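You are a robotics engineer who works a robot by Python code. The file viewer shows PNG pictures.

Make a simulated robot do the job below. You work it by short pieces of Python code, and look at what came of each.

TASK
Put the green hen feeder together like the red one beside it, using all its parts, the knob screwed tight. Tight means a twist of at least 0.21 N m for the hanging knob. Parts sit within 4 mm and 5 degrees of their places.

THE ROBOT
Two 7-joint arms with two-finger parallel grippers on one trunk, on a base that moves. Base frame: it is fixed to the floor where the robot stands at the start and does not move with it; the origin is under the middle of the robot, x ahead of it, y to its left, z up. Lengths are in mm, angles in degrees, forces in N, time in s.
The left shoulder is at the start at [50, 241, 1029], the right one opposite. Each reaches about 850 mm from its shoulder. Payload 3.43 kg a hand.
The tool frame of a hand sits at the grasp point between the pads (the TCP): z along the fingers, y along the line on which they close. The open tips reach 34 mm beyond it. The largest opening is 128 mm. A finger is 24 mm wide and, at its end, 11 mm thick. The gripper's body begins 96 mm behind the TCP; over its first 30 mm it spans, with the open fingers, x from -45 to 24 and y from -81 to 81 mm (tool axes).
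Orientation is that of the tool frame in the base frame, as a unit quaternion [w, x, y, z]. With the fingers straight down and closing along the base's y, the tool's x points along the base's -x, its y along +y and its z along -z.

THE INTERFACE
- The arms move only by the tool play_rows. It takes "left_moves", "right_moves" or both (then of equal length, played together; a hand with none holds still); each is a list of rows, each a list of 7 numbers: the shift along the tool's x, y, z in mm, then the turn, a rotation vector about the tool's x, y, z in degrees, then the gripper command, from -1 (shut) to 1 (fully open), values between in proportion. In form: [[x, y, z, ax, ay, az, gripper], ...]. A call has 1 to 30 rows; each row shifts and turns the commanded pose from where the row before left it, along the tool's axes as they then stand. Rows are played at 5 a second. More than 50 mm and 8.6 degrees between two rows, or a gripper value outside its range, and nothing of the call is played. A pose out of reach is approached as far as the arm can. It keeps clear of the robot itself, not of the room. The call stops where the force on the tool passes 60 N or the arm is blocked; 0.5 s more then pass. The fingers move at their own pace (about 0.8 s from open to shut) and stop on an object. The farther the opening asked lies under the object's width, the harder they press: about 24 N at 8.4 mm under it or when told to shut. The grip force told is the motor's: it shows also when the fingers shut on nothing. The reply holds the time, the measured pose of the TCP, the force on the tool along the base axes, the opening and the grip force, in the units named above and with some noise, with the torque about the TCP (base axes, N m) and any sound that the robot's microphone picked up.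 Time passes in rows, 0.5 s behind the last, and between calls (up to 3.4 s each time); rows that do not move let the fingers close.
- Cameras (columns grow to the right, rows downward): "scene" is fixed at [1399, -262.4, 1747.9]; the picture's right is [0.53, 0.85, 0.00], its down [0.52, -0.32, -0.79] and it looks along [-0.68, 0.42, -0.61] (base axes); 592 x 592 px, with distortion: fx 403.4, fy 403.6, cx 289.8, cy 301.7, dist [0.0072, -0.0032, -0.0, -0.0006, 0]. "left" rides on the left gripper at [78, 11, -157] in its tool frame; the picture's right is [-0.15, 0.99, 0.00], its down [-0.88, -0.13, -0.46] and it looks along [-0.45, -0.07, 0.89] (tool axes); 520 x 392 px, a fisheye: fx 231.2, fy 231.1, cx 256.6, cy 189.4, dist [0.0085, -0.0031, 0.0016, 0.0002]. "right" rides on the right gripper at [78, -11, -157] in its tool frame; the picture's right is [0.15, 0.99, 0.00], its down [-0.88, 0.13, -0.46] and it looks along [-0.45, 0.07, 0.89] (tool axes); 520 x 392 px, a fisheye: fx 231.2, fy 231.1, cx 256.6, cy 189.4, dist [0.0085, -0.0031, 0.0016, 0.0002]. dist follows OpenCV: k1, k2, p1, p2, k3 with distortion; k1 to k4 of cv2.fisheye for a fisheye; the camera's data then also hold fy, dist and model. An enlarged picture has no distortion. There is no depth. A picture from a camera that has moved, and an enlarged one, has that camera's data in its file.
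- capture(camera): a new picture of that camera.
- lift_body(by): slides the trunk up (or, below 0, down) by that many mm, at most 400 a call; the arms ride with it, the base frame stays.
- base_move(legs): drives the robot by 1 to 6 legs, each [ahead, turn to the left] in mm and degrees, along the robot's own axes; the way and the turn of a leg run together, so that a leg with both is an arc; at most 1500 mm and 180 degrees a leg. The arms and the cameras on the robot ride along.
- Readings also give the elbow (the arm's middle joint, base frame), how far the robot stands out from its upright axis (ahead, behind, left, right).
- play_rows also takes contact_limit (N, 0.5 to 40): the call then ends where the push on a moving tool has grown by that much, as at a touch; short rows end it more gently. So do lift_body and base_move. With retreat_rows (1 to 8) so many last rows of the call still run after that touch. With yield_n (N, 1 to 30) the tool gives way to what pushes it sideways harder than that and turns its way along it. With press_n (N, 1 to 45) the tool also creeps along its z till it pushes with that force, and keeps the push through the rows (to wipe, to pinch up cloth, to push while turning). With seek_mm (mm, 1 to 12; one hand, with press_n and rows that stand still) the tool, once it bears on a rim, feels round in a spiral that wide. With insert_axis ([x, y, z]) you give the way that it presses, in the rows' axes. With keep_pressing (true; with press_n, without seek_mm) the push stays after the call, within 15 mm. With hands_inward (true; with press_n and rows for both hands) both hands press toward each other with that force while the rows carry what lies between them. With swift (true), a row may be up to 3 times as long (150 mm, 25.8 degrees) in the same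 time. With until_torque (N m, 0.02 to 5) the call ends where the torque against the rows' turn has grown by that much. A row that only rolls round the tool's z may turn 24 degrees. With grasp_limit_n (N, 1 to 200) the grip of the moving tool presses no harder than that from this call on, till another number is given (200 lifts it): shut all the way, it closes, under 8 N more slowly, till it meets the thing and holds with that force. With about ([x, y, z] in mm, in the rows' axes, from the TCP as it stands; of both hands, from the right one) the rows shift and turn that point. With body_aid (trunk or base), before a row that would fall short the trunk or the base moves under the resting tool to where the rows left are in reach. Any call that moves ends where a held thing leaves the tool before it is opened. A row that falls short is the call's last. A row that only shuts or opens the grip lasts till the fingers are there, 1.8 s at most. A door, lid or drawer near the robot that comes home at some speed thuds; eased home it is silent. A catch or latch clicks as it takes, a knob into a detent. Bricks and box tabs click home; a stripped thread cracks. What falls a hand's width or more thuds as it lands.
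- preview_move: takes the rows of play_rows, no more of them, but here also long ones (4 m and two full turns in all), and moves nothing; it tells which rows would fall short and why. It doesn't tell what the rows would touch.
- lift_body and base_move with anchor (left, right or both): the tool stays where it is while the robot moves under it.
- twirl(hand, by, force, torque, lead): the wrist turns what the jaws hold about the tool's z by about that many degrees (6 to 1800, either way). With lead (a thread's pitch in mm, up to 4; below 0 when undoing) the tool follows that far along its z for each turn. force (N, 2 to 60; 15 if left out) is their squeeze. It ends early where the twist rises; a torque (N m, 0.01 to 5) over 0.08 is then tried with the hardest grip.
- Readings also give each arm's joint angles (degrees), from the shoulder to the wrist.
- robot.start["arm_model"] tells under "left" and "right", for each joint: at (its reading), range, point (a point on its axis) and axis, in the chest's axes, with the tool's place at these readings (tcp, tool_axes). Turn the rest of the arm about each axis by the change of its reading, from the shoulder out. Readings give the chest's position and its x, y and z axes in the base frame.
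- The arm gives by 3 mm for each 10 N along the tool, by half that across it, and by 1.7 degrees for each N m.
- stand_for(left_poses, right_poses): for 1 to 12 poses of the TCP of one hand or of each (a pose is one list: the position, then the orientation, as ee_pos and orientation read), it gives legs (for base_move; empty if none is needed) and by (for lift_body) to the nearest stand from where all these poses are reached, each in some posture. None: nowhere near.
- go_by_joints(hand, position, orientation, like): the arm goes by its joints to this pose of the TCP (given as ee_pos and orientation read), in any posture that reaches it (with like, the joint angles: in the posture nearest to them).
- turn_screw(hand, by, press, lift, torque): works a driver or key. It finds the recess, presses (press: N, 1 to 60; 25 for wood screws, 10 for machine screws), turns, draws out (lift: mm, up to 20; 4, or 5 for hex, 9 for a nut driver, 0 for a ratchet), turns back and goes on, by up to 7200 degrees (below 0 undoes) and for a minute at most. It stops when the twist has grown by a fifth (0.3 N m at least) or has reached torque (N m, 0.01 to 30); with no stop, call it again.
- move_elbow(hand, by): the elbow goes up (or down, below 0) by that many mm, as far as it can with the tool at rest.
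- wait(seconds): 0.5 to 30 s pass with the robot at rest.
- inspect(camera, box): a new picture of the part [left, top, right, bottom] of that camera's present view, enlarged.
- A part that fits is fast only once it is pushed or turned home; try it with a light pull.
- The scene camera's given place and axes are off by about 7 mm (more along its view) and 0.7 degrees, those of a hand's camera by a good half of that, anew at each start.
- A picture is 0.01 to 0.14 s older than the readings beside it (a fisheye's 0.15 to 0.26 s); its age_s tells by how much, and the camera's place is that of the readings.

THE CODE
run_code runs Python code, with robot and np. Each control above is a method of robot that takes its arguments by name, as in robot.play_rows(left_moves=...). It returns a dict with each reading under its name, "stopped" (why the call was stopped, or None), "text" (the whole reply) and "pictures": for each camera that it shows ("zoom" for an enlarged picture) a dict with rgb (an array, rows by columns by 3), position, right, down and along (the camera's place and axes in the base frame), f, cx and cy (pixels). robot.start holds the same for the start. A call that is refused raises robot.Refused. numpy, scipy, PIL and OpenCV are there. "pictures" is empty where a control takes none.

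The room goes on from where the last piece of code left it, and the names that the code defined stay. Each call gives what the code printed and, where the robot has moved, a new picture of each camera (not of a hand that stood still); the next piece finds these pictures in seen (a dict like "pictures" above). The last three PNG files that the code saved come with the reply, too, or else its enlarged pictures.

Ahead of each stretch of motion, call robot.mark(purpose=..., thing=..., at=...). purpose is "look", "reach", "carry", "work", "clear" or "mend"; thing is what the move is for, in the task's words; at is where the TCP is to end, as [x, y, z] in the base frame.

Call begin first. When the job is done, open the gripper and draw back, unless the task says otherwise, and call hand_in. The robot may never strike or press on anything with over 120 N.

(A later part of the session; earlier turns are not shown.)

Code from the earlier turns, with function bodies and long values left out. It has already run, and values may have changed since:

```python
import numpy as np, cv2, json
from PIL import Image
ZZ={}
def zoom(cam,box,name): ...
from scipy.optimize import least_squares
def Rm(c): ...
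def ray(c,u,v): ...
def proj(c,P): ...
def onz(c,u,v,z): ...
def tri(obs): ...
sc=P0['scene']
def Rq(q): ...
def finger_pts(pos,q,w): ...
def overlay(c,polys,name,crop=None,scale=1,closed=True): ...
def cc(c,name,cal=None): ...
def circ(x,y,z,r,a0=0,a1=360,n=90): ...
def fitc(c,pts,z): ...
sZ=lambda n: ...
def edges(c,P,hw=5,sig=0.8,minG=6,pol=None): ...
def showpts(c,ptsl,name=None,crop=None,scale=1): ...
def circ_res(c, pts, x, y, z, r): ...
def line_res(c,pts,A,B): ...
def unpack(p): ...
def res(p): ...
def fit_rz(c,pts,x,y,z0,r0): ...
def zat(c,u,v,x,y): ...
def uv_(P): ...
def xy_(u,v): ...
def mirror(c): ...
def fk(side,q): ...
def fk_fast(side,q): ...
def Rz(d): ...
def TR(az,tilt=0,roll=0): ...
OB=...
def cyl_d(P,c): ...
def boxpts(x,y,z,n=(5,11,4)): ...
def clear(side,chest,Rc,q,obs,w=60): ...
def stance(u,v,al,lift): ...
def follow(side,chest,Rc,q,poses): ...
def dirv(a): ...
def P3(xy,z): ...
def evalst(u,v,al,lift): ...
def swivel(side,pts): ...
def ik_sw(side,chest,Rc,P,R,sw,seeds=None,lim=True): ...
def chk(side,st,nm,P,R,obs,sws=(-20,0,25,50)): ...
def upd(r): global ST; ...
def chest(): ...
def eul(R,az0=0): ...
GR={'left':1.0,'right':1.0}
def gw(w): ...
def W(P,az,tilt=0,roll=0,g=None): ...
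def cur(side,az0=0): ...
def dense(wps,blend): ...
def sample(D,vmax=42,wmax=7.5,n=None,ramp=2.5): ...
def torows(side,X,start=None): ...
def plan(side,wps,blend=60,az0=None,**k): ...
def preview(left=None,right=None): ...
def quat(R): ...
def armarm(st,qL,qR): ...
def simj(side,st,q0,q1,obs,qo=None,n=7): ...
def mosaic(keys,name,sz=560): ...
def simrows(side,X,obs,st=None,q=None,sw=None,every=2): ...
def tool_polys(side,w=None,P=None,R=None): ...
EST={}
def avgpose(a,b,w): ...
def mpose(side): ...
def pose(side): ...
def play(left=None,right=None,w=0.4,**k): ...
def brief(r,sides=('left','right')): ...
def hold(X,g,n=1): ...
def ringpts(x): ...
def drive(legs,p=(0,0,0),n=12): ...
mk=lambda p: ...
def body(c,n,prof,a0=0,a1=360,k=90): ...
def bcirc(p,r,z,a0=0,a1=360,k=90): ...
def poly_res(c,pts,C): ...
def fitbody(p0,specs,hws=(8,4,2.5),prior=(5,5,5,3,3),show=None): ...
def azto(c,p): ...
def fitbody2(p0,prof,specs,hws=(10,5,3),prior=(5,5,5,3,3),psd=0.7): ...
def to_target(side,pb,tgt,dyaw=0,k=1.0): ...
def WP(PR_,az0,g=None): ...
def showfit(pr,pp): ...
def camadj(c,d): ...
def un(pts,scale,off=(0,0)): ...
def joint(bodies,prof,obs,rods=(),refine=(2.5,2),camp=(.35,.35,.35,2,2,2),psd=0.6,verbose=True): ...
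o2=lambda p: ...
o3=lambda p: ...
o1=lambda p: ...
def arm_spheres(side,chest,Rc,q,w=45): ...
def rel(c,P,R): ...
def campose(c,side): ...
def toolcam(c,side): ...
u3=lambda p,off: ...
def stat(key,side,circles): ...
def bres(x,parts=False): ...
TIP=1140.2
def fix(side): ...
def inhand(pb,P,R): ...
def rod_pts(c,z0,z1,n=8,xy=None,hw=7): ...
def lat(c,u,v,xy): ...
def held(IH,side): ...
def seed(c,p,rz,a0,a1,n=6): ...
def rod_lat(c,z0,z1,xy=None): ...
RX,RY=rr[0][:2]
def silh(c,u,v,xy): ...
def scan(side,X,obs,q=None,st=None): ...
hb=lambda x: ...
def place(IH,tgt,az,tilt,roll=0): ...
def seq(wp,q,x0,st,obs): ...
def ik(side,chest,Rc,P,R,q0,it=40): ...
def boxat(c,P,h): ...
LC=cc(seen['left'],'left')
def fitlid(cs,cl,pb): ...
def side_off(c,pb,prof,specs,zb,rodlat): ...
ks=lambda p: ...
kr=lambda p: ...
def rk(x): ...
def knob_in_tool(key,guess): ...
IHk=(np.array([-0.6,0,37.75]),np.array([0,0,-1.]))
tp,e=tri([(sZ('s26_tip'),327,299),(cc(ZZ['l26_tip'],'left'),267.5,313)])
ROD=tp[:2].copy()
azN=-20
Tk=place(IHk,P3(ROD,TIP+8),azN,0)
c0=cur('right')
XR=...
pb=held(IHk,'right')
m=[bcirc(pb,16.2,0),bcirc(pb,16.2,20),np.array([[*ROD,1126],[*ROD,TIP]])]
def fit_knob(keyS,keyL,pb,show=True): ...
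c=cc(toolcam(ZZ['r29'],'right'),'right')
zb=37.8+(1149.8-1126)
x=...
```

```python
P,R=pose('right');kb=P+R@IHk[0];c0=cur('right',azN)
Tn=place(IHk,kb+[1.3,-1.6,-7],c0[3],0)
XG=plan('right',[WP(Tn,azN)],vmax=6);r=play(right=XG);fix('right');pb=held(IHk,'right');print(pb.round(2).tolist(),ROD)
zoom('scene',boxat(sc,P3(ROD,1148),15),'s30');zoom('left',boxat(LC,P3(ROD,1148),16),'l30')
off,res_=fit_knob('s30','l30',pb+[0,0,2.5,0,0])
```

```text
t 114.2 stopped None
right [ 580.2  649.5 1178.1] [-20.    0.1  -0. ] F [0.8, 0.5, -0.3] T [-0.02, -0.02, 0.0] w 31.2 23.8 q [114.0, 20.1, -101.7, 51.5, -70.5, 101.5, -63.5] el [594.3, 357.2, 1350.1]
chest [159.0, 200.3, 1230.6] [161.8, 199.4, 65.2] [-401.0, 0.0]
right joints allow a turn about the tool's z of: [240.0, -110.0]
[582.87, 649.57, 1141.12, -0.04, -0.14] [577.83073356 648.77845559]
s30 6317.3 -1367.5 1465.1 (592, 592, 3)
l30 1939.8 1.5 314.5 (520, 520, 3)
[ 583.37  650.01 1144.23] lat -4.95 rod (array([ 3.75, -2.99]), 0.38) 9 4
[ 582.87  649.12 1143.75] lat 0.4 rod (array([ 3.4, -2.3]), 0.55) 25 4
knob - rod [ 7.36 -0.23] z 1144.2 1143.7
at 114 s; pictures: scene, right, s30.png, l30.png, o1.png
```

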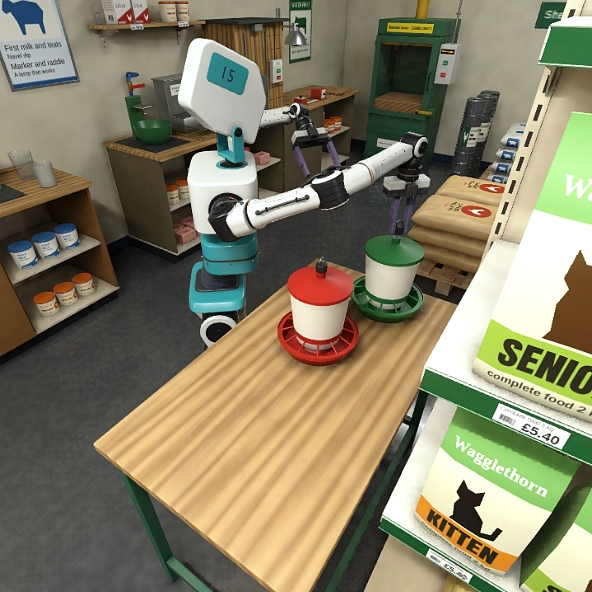

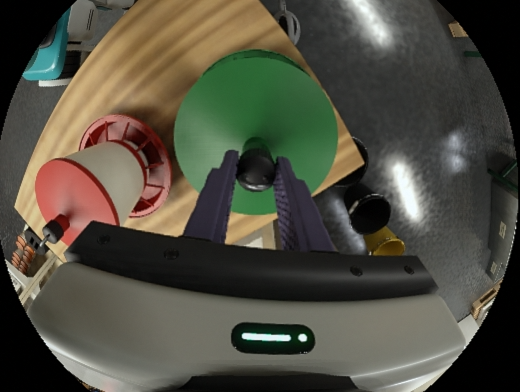

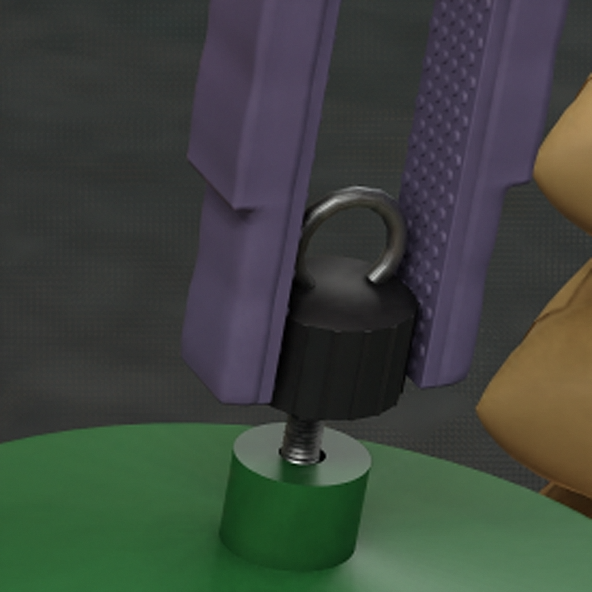

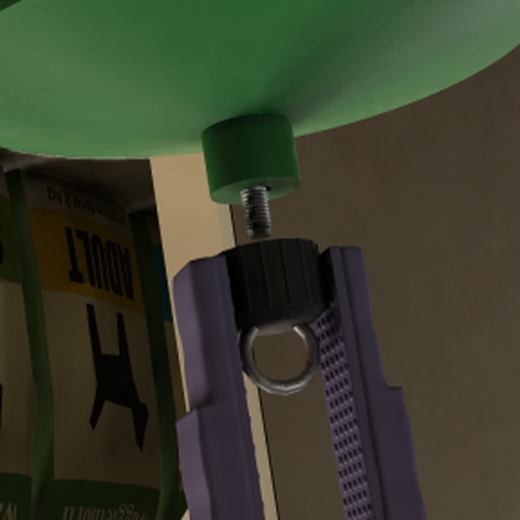

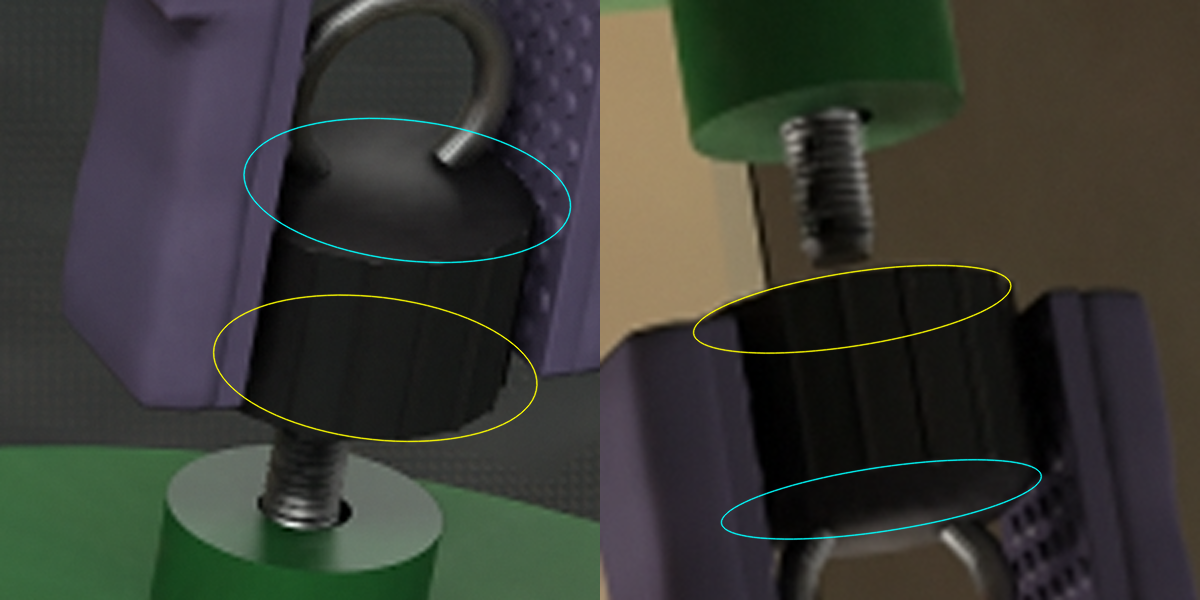

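```python
def track(k0,k1,box):
    a=cv2.cvtColor(ZZ[k0]['rgb'],cv2.COLOR_RGB2GRAY).astype(np.float32);b=cv2.cvtColor(ZZ[k1]['rgb'],cv2.COLOR_RGB2GRAY).astype(np.float32)
    m=cv2.matchTemplate(b,a[box[1]:box[3],box[0]:box[2]],cv2.TM_CCOEFF_NORMED);_,mx,_,(x,y)=cv2.minMaxLoc(m)
    sub=lambda p,q,r:(p-r)/(2*(p-2*q+r))
    return np.array([x+sub(*m[y,x-1:x+2])-box[0],y+sub(*m[y-1:y+2,x])-box[1]]),round(mx,2)
dS,m1=track('s29','s30',[290,135,430,290]);dL,m2=track('l29','l30',[215,250,360,410]);print(dS,m1,dL,m2)
cs=sZ('s30');cl=cc(ZZ['l30'],'left');K0=np.array([576.7,650.35,1149.8+25])
def shift3(K0,dS,dL): return least_squares(lambda d:np.concatenate([(proj(cs,[K0+d])-proj(cs,[K0]))[0]-dS,(proj(cl,[K0+d])-proj(cl,[K0]))[0]-dL]),np.zeros(3))
o=shift3(K0,dS,dL);print('moved',o.x.round(2),o.fun.round(2))
kb=np.array([576.7,650.35,1149.8])+o.x
off,res_=fit_knob('s30','l30',np.r_[kb,0,0])
```

```text
[ 0.1784668 39.45143  ] 0.98 [ -7.2234497 -13.011017 ] 0.96
moved [ 4.26 -2.28 -5.98] [ 1.56 -1.84 -2.76 -2.55]
[ 580.84  647.95 1143.68] lat -1.68 rod (array([ 3.75, -2.99]), 0.38) 25 5
[ 580.98  649.09 1144.21] lat 0.35 rod (array([ 3.4, -2.3]), 0.55) 25 4
knob - rod [ 2.99 -0.24] z 1143.7 1144.2
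at 114 s; pictures: o1.png
```

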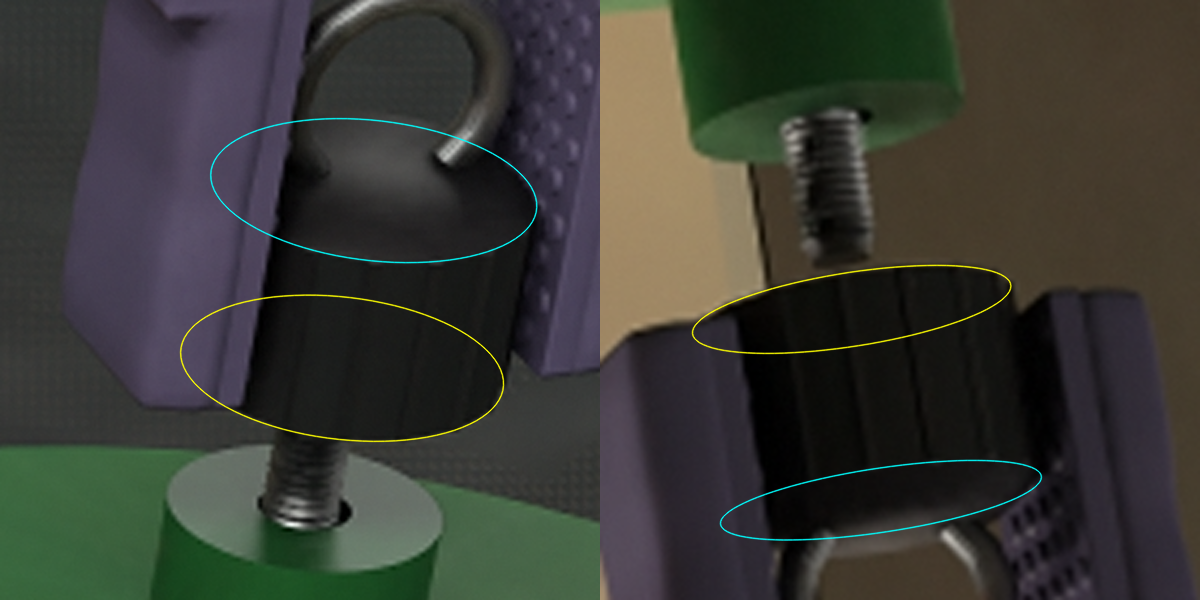

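```python
zoom('scene',boxat(sc,P3(ROD,1148),15),'s31');zoom('left',boxat(LC,P3(ROD,1148),16),'l31')
print(ZZ['s31']['age_s'],ZZ['l31']['age_s'])
print(track('s30','s31',[290,175,430,330]),track('l30','l31',[210,240,360,400]),'static',track('l29','l30',[190,100,310,200]),track('l30','l31',[190,100,310,200]),track('s29','s30',[210,470,380,580]))
print(cur('right',azN).round(2).tolist());fix('right');print(cur('right',azN).round(2).tolist())
off,res_=fit_knob('s31','l31',np.r_[580,648.7,1143.5,0,0])
zoom('right',[215,115,305,205],'r31');Image.fromarray(np.clip(ZZ['r31']['rgb']*2.0,0,255).astype(np.uint8)).resize((1040,1040)).save('o2.png')
```

```text
s31 6317.3 -1367.5 1465.1 (592, 592, 3)
l31 1939.8 1.5 314.5 (520, 520, 3)
0.064 0.222
(array([0.0039978 , 0.00135803], dtype=float32), 1.0) (array([-0.00193787,  0.0007019 ], dtype=float32), 1.0) static (array([ 0.49768066, -0.33666992], dtype=float32), 0.97) (array([-0.00762939, -0.00301361], dtype=float32), 1.0) (array([ 0.01313782, -0.02172852], dtype=float32), 0.99)
[582.21, 649.8, 1178.87, -20.09, 0.15, -0.02, -1.0]
[582.21, 649.8, 1178.87, -20.09, 0.15, -0.02, -1.0]
[ 580.11  648.8  1143.15] lat -1.71 rod (array([ 3.77, -2.74]), 0.51) 25 5
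[ 580.01  649.08 1144.44] lat 0.33 rod (array([ 2.87, -2.3 ]), 0.29) 25 4
knob - rod [2.98 0.  ] z 1143.1 1144.4
r31 1273.8 239.6 431.6 (520, 520, 3)
at 114 s; pictures: o1.png, r31.png, o2.png
```

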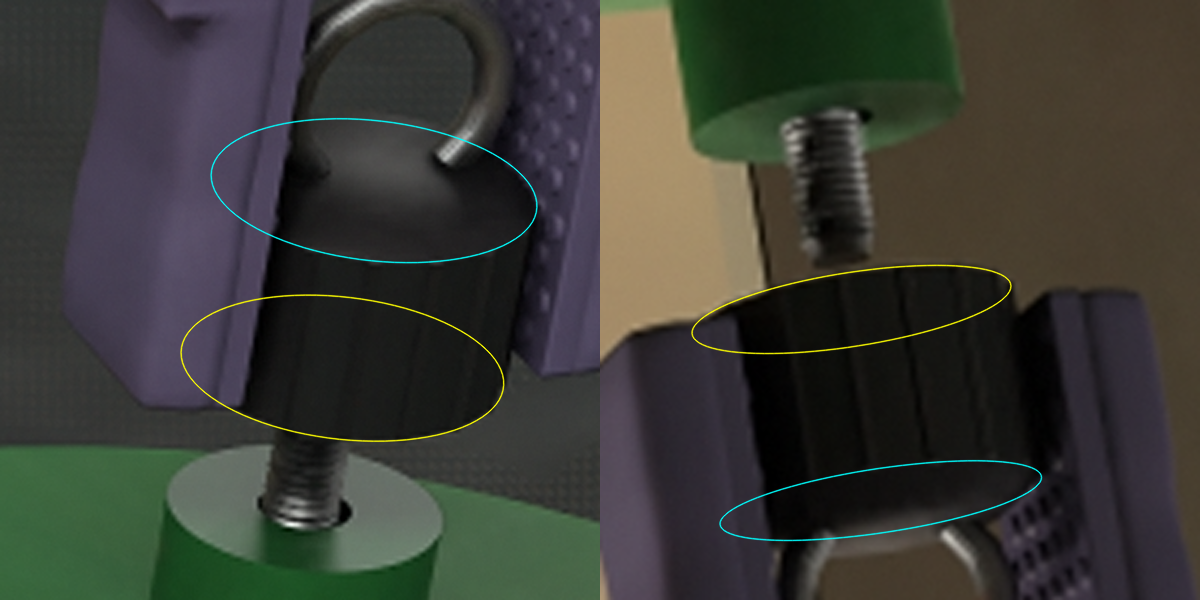

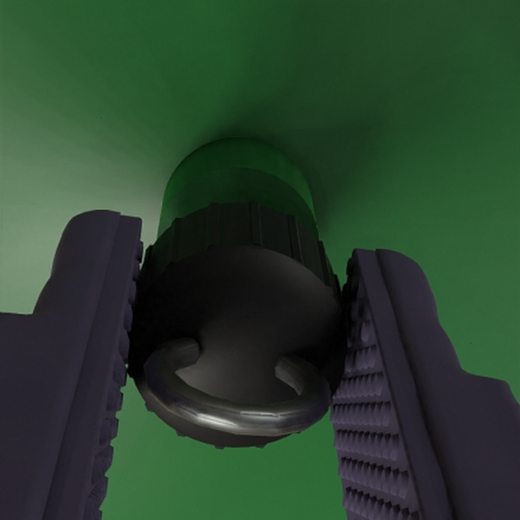

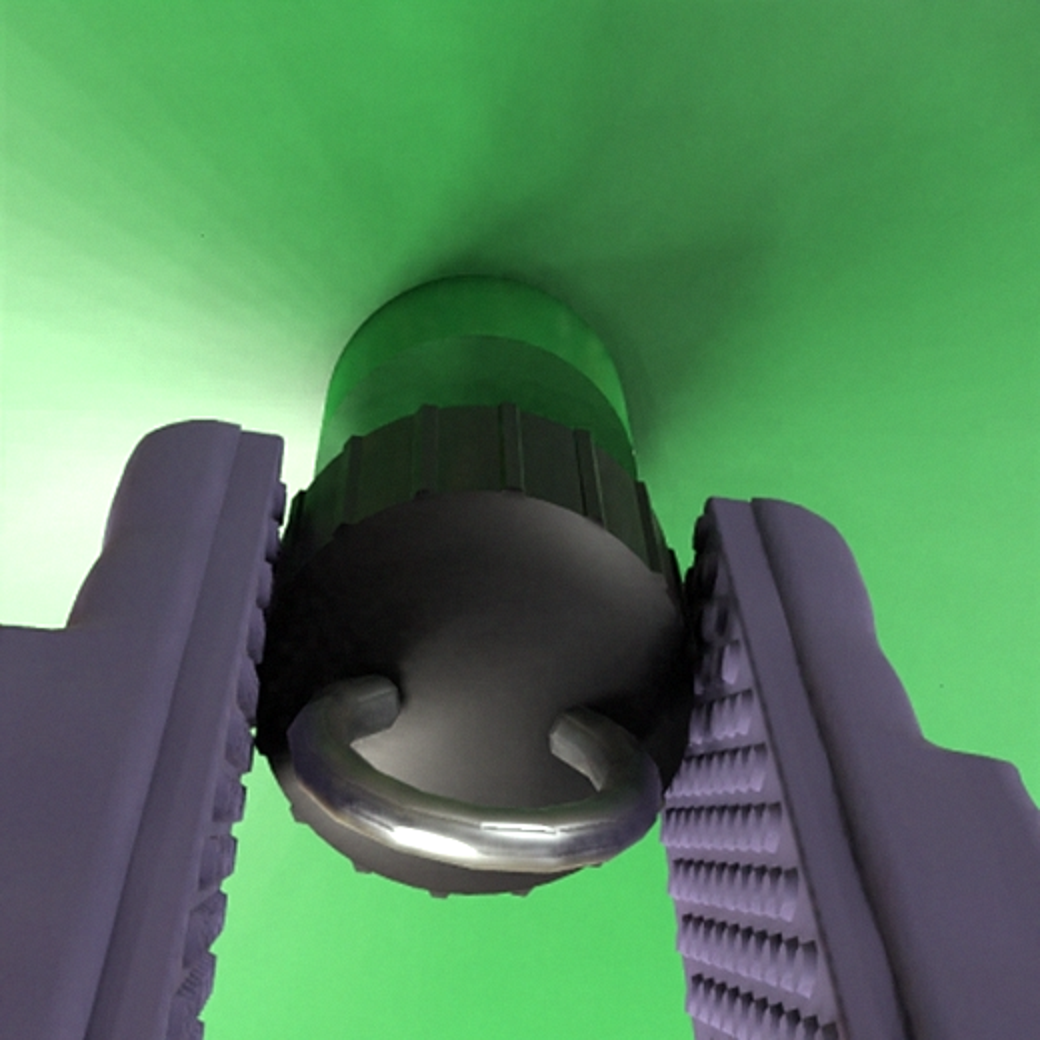

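```python
c0=cur('right',azN)
XG=np.array([c0+[-1.9,-.4,-d,0,0,0,0] for d in (0.5,1.2,2,3,4,5,6,7,8,9)])
r=play(right=XG,contact_limit=3);fix('right');print((cur('right',azN)-c0).round(2).tolist())
zoom('scene',boxat(sc,P3(ROD,1148),15),'s32');zoom('left',boxat(LC,P3(ROD,1148),16),'l32')
dS,m1=track('s31','s32',[290,175,430,330]);dL,m2=track('l31','l32',[210,240,360,400]);o=shift3(K0,dS,dL);print('moved',o.x.round(2),o.fun.round(2))
print('static',track('s31','s32',[210,490,380,580]),track('l31','l32',[190,100,310,180]))
off,res_=fit_knob('s32','l32',np.r_[np.array([579.7,649.1,1143.4])+o.x,0,0])
```

```text
t 117.0 stopped None
right [ 577.6  650.  1169.5] [-20.  -0.  -0.] F [-1.9, -0.1, -0.1] T [-0.01, 0.06, 0.02] w 31.2 24.4 q [113.2, 20.8, -101.7, 53.2, -70.7, 100.4, -62.7] el [596.0, 355.1, 1343.2]
chest [158.7, 200.3, 1230.7] [161.8, 199.3, 65.2] [-401.0, 0.0]
right joints allow a turn about the tool's z of: [240.0, -110.0]
[-3.28, -0.38, -9.37, -0.0, -0.14, 0.03, 0.0]
s32 6317.3 -1367.5 1465.1 (592, 592, 3)
l32 1939.8 1.5 314.5 (520, 520, 3)
moved [ -2.1    0.39 -10.43] [-1.43  1.66  2.47  2.26]
static (array([-0.05072021,  0.00796509], dtype=float32), 1.0) (array([-0.6741333,  0.2140274], dtype=float32), 0.99)
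[ 577.85  649.72 1132.96] lat -0.64 rod (array([3.87,  nan]), nan) 23 5
[ 577.59  648.92 1133.32] lat 0.14 rod (array([ 5.69, -5.67]), 0.01) 23 3
knob - rod [nan nan] z 1133.0 1133.3
at 117 s; pictures: scene, right, s32.png, l32.png, o1.png
```

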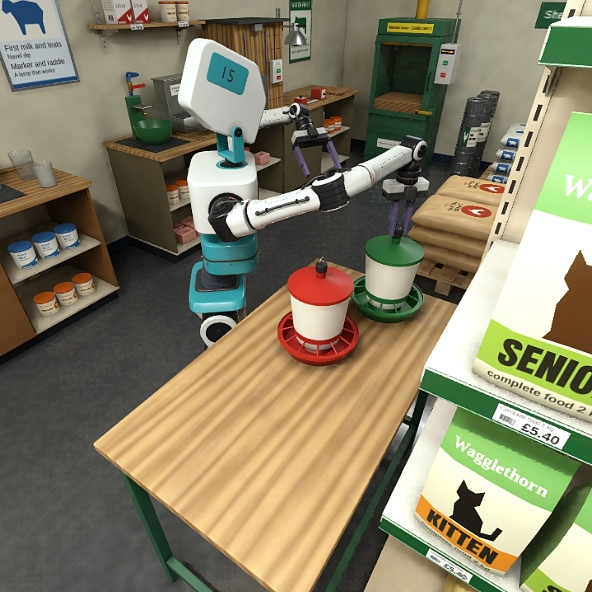

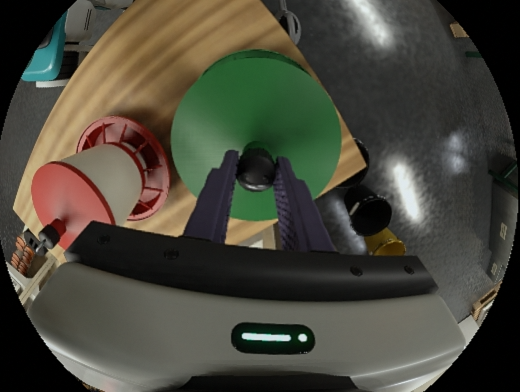

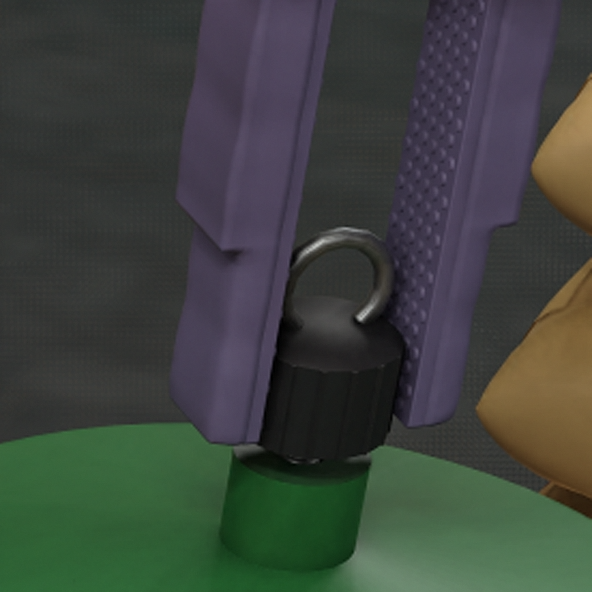

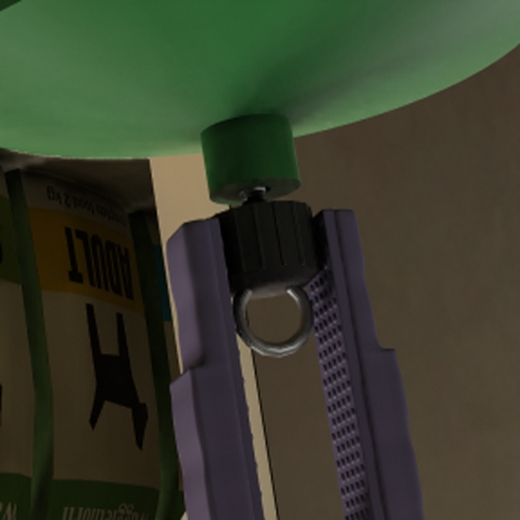

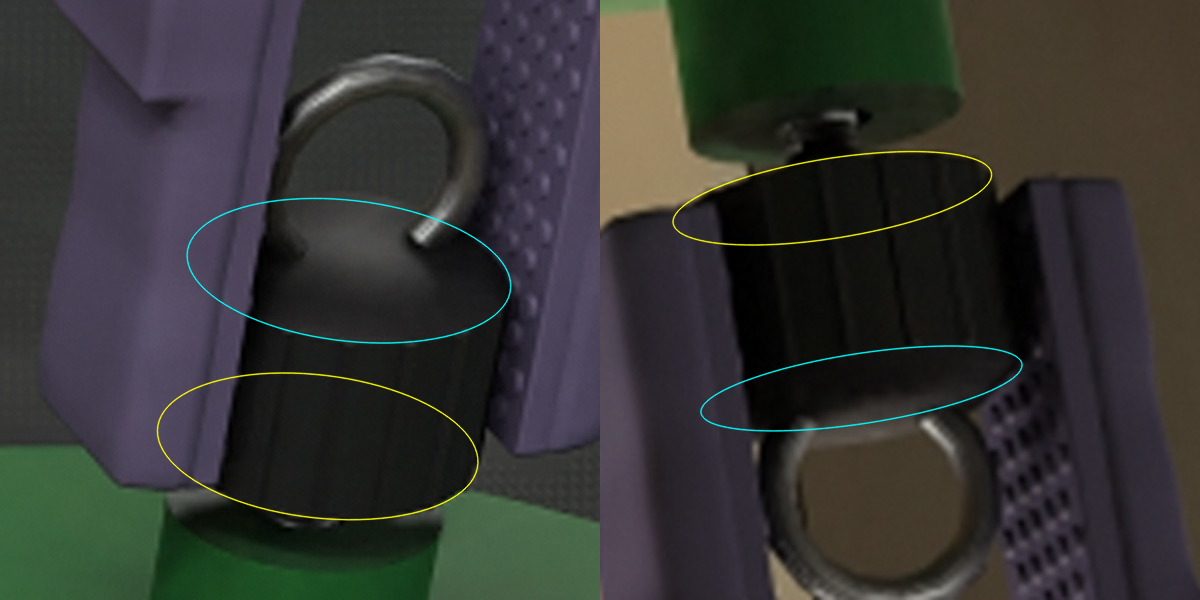

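```python
c0=cur('right',azN)
XG=np.array([c0+[-.6,-.2,-d,0,0,0,0] for d in (0.7,1.5,2.3,3.1,3.9,4.7,5.5)])
r=play(right=XG,contact_limit=3);fix('right');print((cur('right',azN)-c0).round(2).tolist())
zoom('scene',boxat(sc,P3(ROD,1148),15),'s33');zoom('left',boxat(LC,P3(ROD,1148),16),'l33')
dS,m1=track('s32','s33',[275,215,415,370]);dL,m2=track('l32','l33',[205,215,355,365]);o=shift3(K0,dS,dL);print('moved',o.x.round(2),o.fun.round(2))
print('static',track('s31','s33',[210,510,380,580]),track('l31','l33',[190,100,310,170]))
```

```text
t 118.5 stopped stopped in row 5 (right hand): the force on the tool changed by as much as was asked; the commanded pose now lies on the row's line, as far along as the tool got
right [ 577.8  648.2 1167.1] [-20.1   0.1  -0. ] F [-1.4, -0.3, -2.7] T [0.07, -0.03, 0.0] w 31.2 23.7 q [113.1, 21.2, -101.8, 54.2, -70.8, 100.1, -62.2] el [599.7, 354.7, 1345.8]
chest [159.0, 200.3, 1230.6] [161.8, 199.3, 65.2] [-402.0, -1.0]
right joints allow a turn about the tool's z of: [240.0, -110.0]
stopped in row 5 (right hand): the force on the tool changed by as much as was asked; the commanded pose now lies on the row's line, as far along as the tool got
[0.35, -0.97, -3.26, 0.0, 0.13, -0.03, 0.0]
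s33 6317.3 -1367.5 1465.1 (592, 592, 3)
l33 1939.8 1.5 314.5 (520, 520, 3)
moved [-0.15 -1.24 -2.77] [ 0.1  -0.12 -0.18 -0.17]
static (array([-2.861435 ,  3.7399902], dtype=float32), 0.99) (array([-4.9539948,  1.7492828], dtype=float32), 0.99)
at 118 s; pictures: scene, s33.png, l33.png
```

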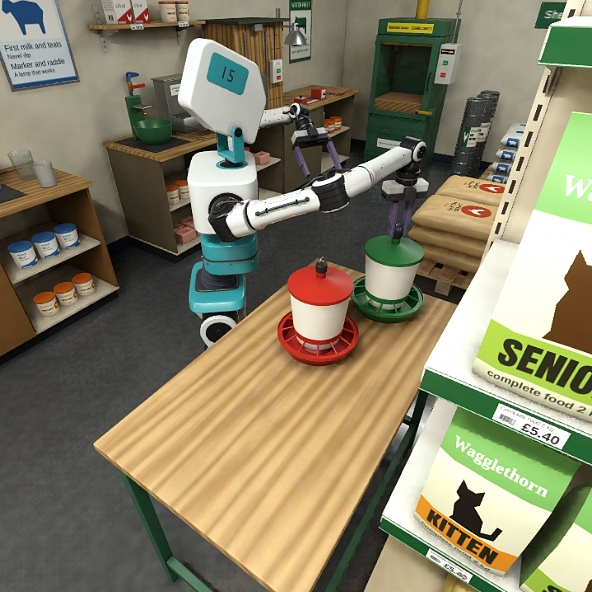

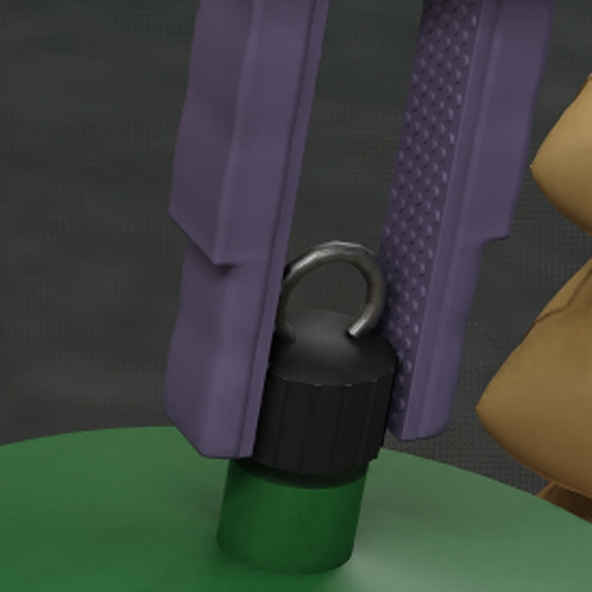

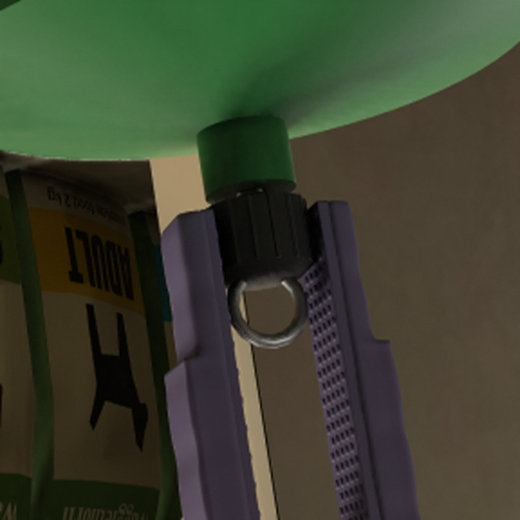

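```python
zoom('scene',[340,225,450,335],'s33_all')
c0=cur('right',azN)
robot.mark(purpose='work',thing='hanging knob',at=(c0[:3]-[0,0,4]).round().tolist())
r=play(right=np.array([c0+[-.5,1.1,0,0,0,0,0]]))
r=upd(robot.twirl(hand='right',by=1600,force=15,torque=0.3,lead=1.25));EST.pop('right',None);print(r['text'])
zoom('scene',boxat(sc,P3(ROD,1148),15),'s34');zoom('left',boxat(LC,P3(ROD,1148),16),'l34');zoom('scene',[340,225,450,335],'s34_all')
mosaic(['s33_all','s34_all'],'o1.png',592);mosaic(['s34','l34'],'o2.png',592)
```

```text
s33_all 2171.8 -270.4 412.7 (592, 592, 3)
t 119.0 stopped None
right [ 578.8  649.9 1166.6] [-20.1   0.1   0.1] F [0.3, -1.3, -6.7] T [0.06, 0.02, -0.02] w 31.2 24.0 q [113.0, 20.8, -101.8, 53.5, -70.9, 100.2, -62.4] el [597.1, 355.3, 1342.1]
chest [159.2, 200.6, 1230.6] [161.9, 199.3, 65.2] [-402.0, -1.0]
right joints allow a turn about the tool's z of: [240.0, -110.0]
t: 180.7
left_ee_pos: [165.7, 633.8, 1251.2]
left_orientation: [0.424, 0.039, 0.904, -0.018]
left_contact_force: [-0.5, -0.8, 0.4]
left_mean force: [-0.05, -0.06, -0.01]
left_torque: [0.01, 0.0, -0.03]
left_grip_width: 126.2
left_finger_force: 0.1
left_joint angles: [145.2, 73.6, -117.8, 118.2, -42.4, 60.3, 151.2]
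left_elbow: [-275.2, 529.8, 1313.5]
right_ee_pos: [579.4, 650.3, 1175.3]
right_orientation: [0.001, 0.861, -0.509, 0.007]
right_contact_force: [0.7, -0.1, 0.7]
right_mean force: [0.16, -0.05, 0.08]
right_torque: [-0.02, 0.02, 0.0]
right_grip_width: 48.1
right_finger_force: 0.1
right_joint angles: [107.3, 20.1, -87.4, 51.6, -82.8, 107.4, 159.3]
right_elbow: [600.2, 367.7, 1324.0]
trunk travel left (down, up): [-402.0, -1.0]
robot x, y, heading: [161.8, 199.3, 65.2]
stands out: [651.0, 280.0, 601.0, 391.0]
chest position: [159.1, 200.6, 1231.4]
chest axes: [[0.4182, 0.9084, 0.0], [-0.9084, 0.4182, 0.0], [0.0, 0.0, 1.0]]
fingers rolled: 1120.0
strokes: 7
s34 6317.3 -1367.5 1465.1 (592, 592, 3)
l34 1939.8 1.5 314.5 (520, 520, 3)
s34_all 2171.8 -270.4 412.7 (592, 592, 3)
at 181 s; pictures: scene, right, left, s34_all.png, o1.png, o2.png
```

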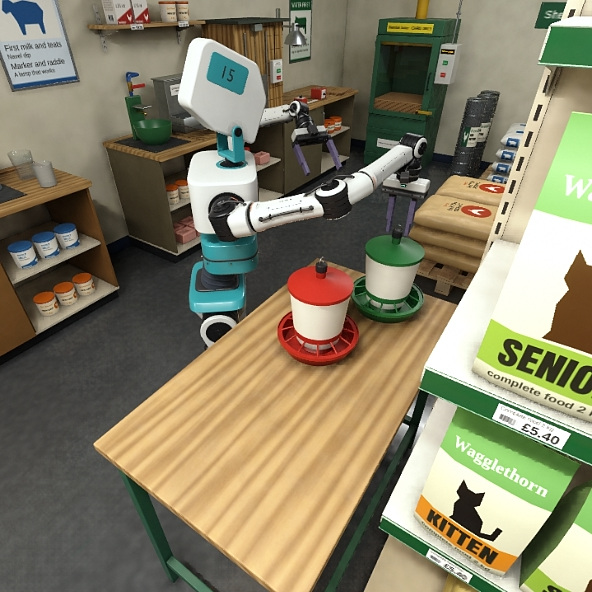

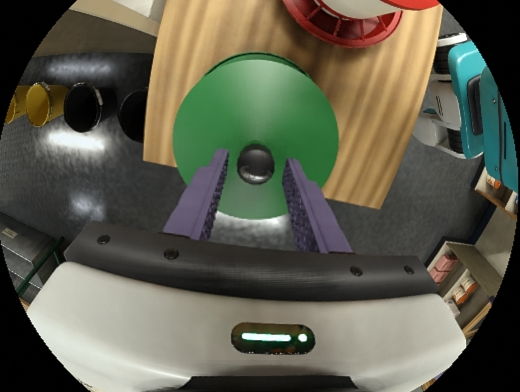

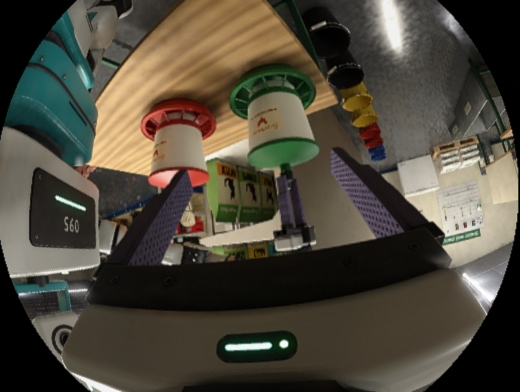

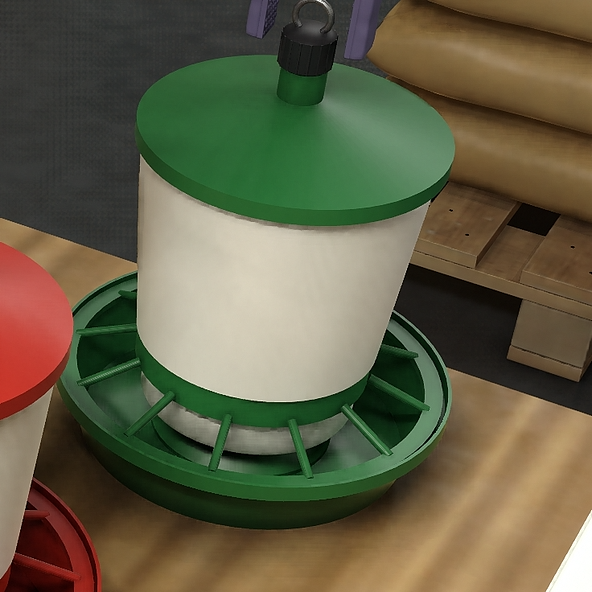

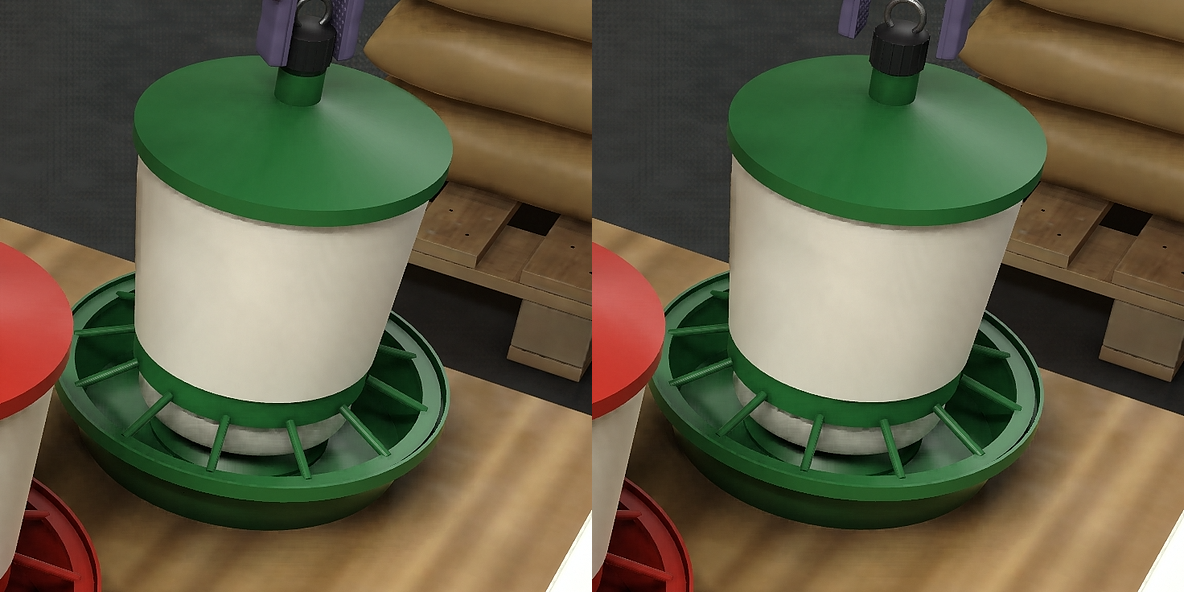

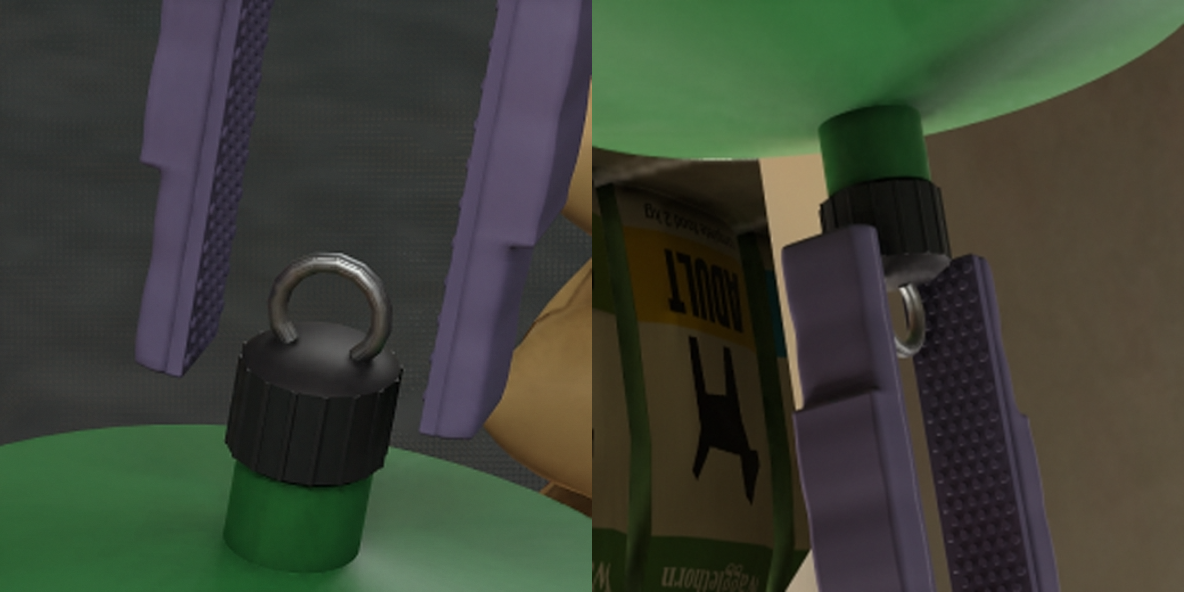

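```python
print(r['stopped']);fix('right');fix('left');print(cur('right',120).round(2).tolist())
def knob_heights(key,xy):
    c=sZ(key);a=azto(c,P3(xy,0));out=[]
    x=np.array([*xy,1126.5])
    def arc(x,r,hw=(8,4,2.5),a0=-60,a1=60):
        x=x.copy();v=dirv(a)[:2];x0=x.copy()
        for h in hw:
            e=edges(c,circ(*x,r,a+a0,a+a1,30),hw=h,minG=1.2)
            x=least_squares(lambda y:np.concatenate([poly_res(c,e,circ(*y,r,a-100,a+100,200)),[(y[:2]-x0[:2])@v/.01]]),x,loss='soft_l1').x
        return x
    kb=arc(x,16.2);bb=arc(np.array([*xy,1106.]),14);kt=arc(x+[0,0,20],16.2)
    print(key,'knob base',kb.round(2),'knob top',kt.round(2),'boss foot',bb.round(2),'base-foot',round(kb[2]-bb[2],2))
    return overlay(c,[circ(*kb,16.2),circ(*bb,14),circ(*kt,16.2)],None)
zoom('scene',[305,252,337,284],'red_knob2')
mosaic([knob_heights('s34',ROD+[.5,.3]),knob_heights('red_knob2',np.array([RX,RY]))],'o1.png',592)
x,im=knob_in_tool('r34',[0,0,51]);print(x)
```

```text
None
[579.37, 650.29, 1175.72, 118.8, -0.72, 0.28, -1.0]
red_knob2 6317.3 -192.5 822.9 (592, 592, 3)
s34 knob base [ 578.71  649.42 1127.25] knob top [ 578.57  649.29 1147.53] boss foot [ 578.9   649.59 1106.04] base-foot 21.21
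red_knob2 knob base [ 615.19  325.36 1125.77] knob top [ 615.22  325.39 1145.77] boss foot [ 615.21  325.38 1105.44] base-foot 20.33
r34 1273.8 239.6 431.6 (520, 520, 3)
[-0.27898727 -0.36984355 50.92388617]
at 181 s; pictures: red_knob2.png, o1.png, r34.png
```

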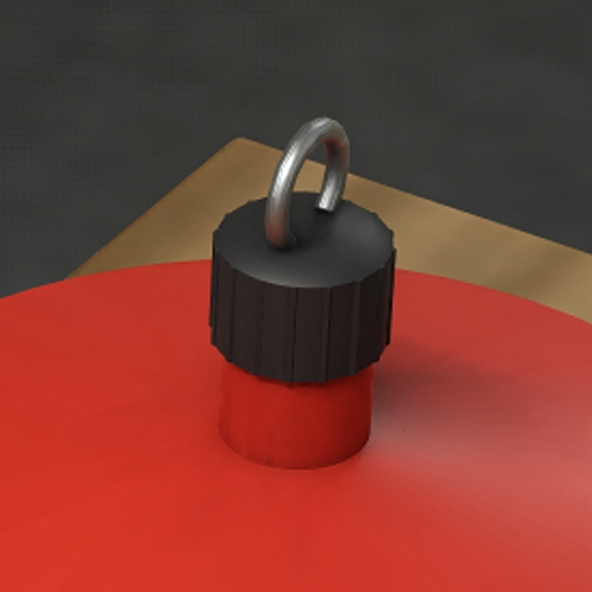

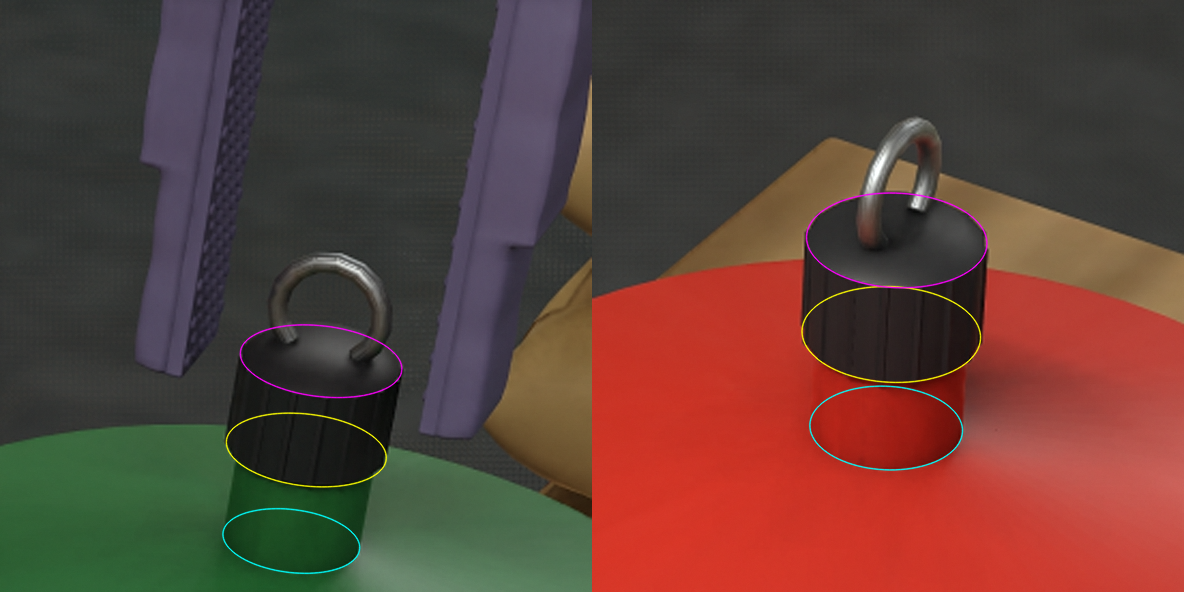

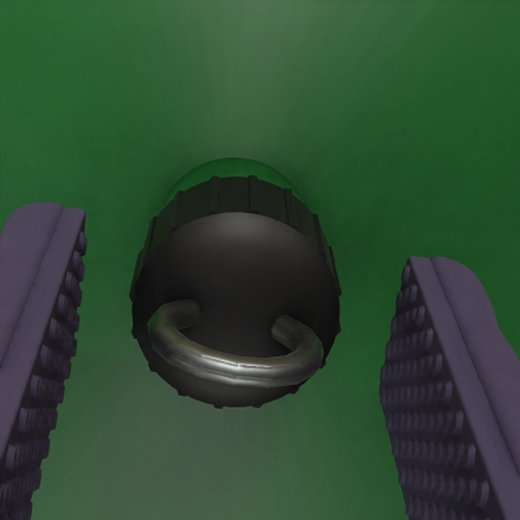

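```python
rows=[[0,0,d,0,0,-a,gw(44)] for d,a in zip((.8,1.6,2,2.1,2.1,2,1.6,.8),(10,20,24,24,24,24,22,12))]
rows[0][0]=-.3;rows[0][1]=-.4
print(robot.preview_move(right_moves=rows)['text'])
r=upd(robot.play_rows(right_moves=rows));GR['right']=gw(44);EST.pop('right',None);brief(r,['right'])
x,im=knob_in_tool('r35',[0,0,38]);print(x);Image.fromarray(im).save('o1.png')
```

```text
every row is in reach
Traceback (most recent call last):
  File "code91", line 5, in <module>
    r=upd(robot.play_rows(right_moves=rows));GR['right']=gw(44);EST.pop('right',None);brief(r,['right'])
          ~~~~~~~~~~~~~~~^^^^^^^^^^^^^^^^^^
Refused: row 3 steps farther than a row can; nothing moved
at 181 s; pictures: scene
```

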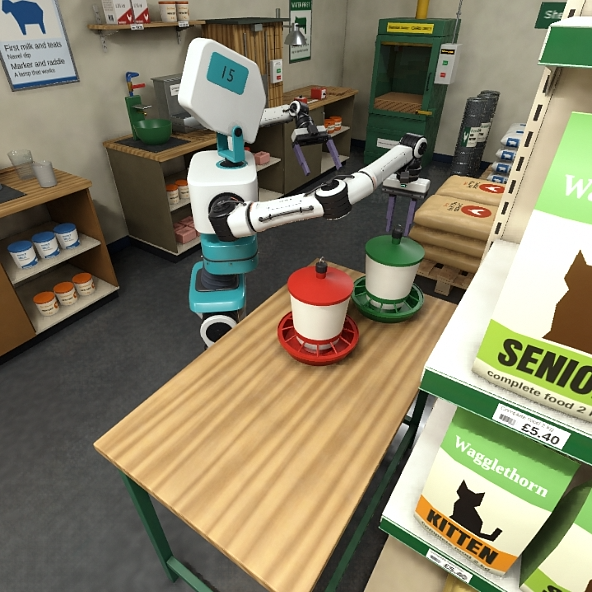

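```python
rows=[[0,0,d,0,0,-a,gw(44)] for d,a in zip((1.0,1.5,1.6,1.6,1.6,1.6,1.6,1.5,1.0),(10,20,20,20,20,20,20,20,10))]
rows[0][0]=-.3;rows[0][1]=-.4
r=upd(robot.play_rows(right_moves=rows));GR['right']=gw(44);EST.pop('right',None);brief(r,['right'])
x,im=knob_in_tool('r35',[0,0,38]);print(x);Image.fromarray(im).save('o1.png')
zoom('left',boxat(LC,P3(ROD,1148),16),'l35')
```

```text
t 183.0 stopped None
right [ 578.   650.5 1161.2] [-80.9   0.3  -0.7] F [-0.5, 0.4, 0.1] T [-0.01, 0.02, 0.0] w 44.1 0.1 q [105.3, 21.1, -85.4, 53.7, -84.9, 106.9, -0.1] el [603.8, 363.4, 1309.2]
chest [159.4, 200.6, 1231.2] [161.8, 199.3, 65.2] [-402.0, -1.0]
right joints allow a turn about the tool's z of: [170.0, -170.0]
r35 1273.8 239.6 431.6 (520, 520, 3)
[-1.02988413  0.30427847 38.04233702]
l35 1939.8 1.5 314.5 (520, 520, 3)
at 183 s; pictures: scene, right, r35.png, o1.png, l35.png
```

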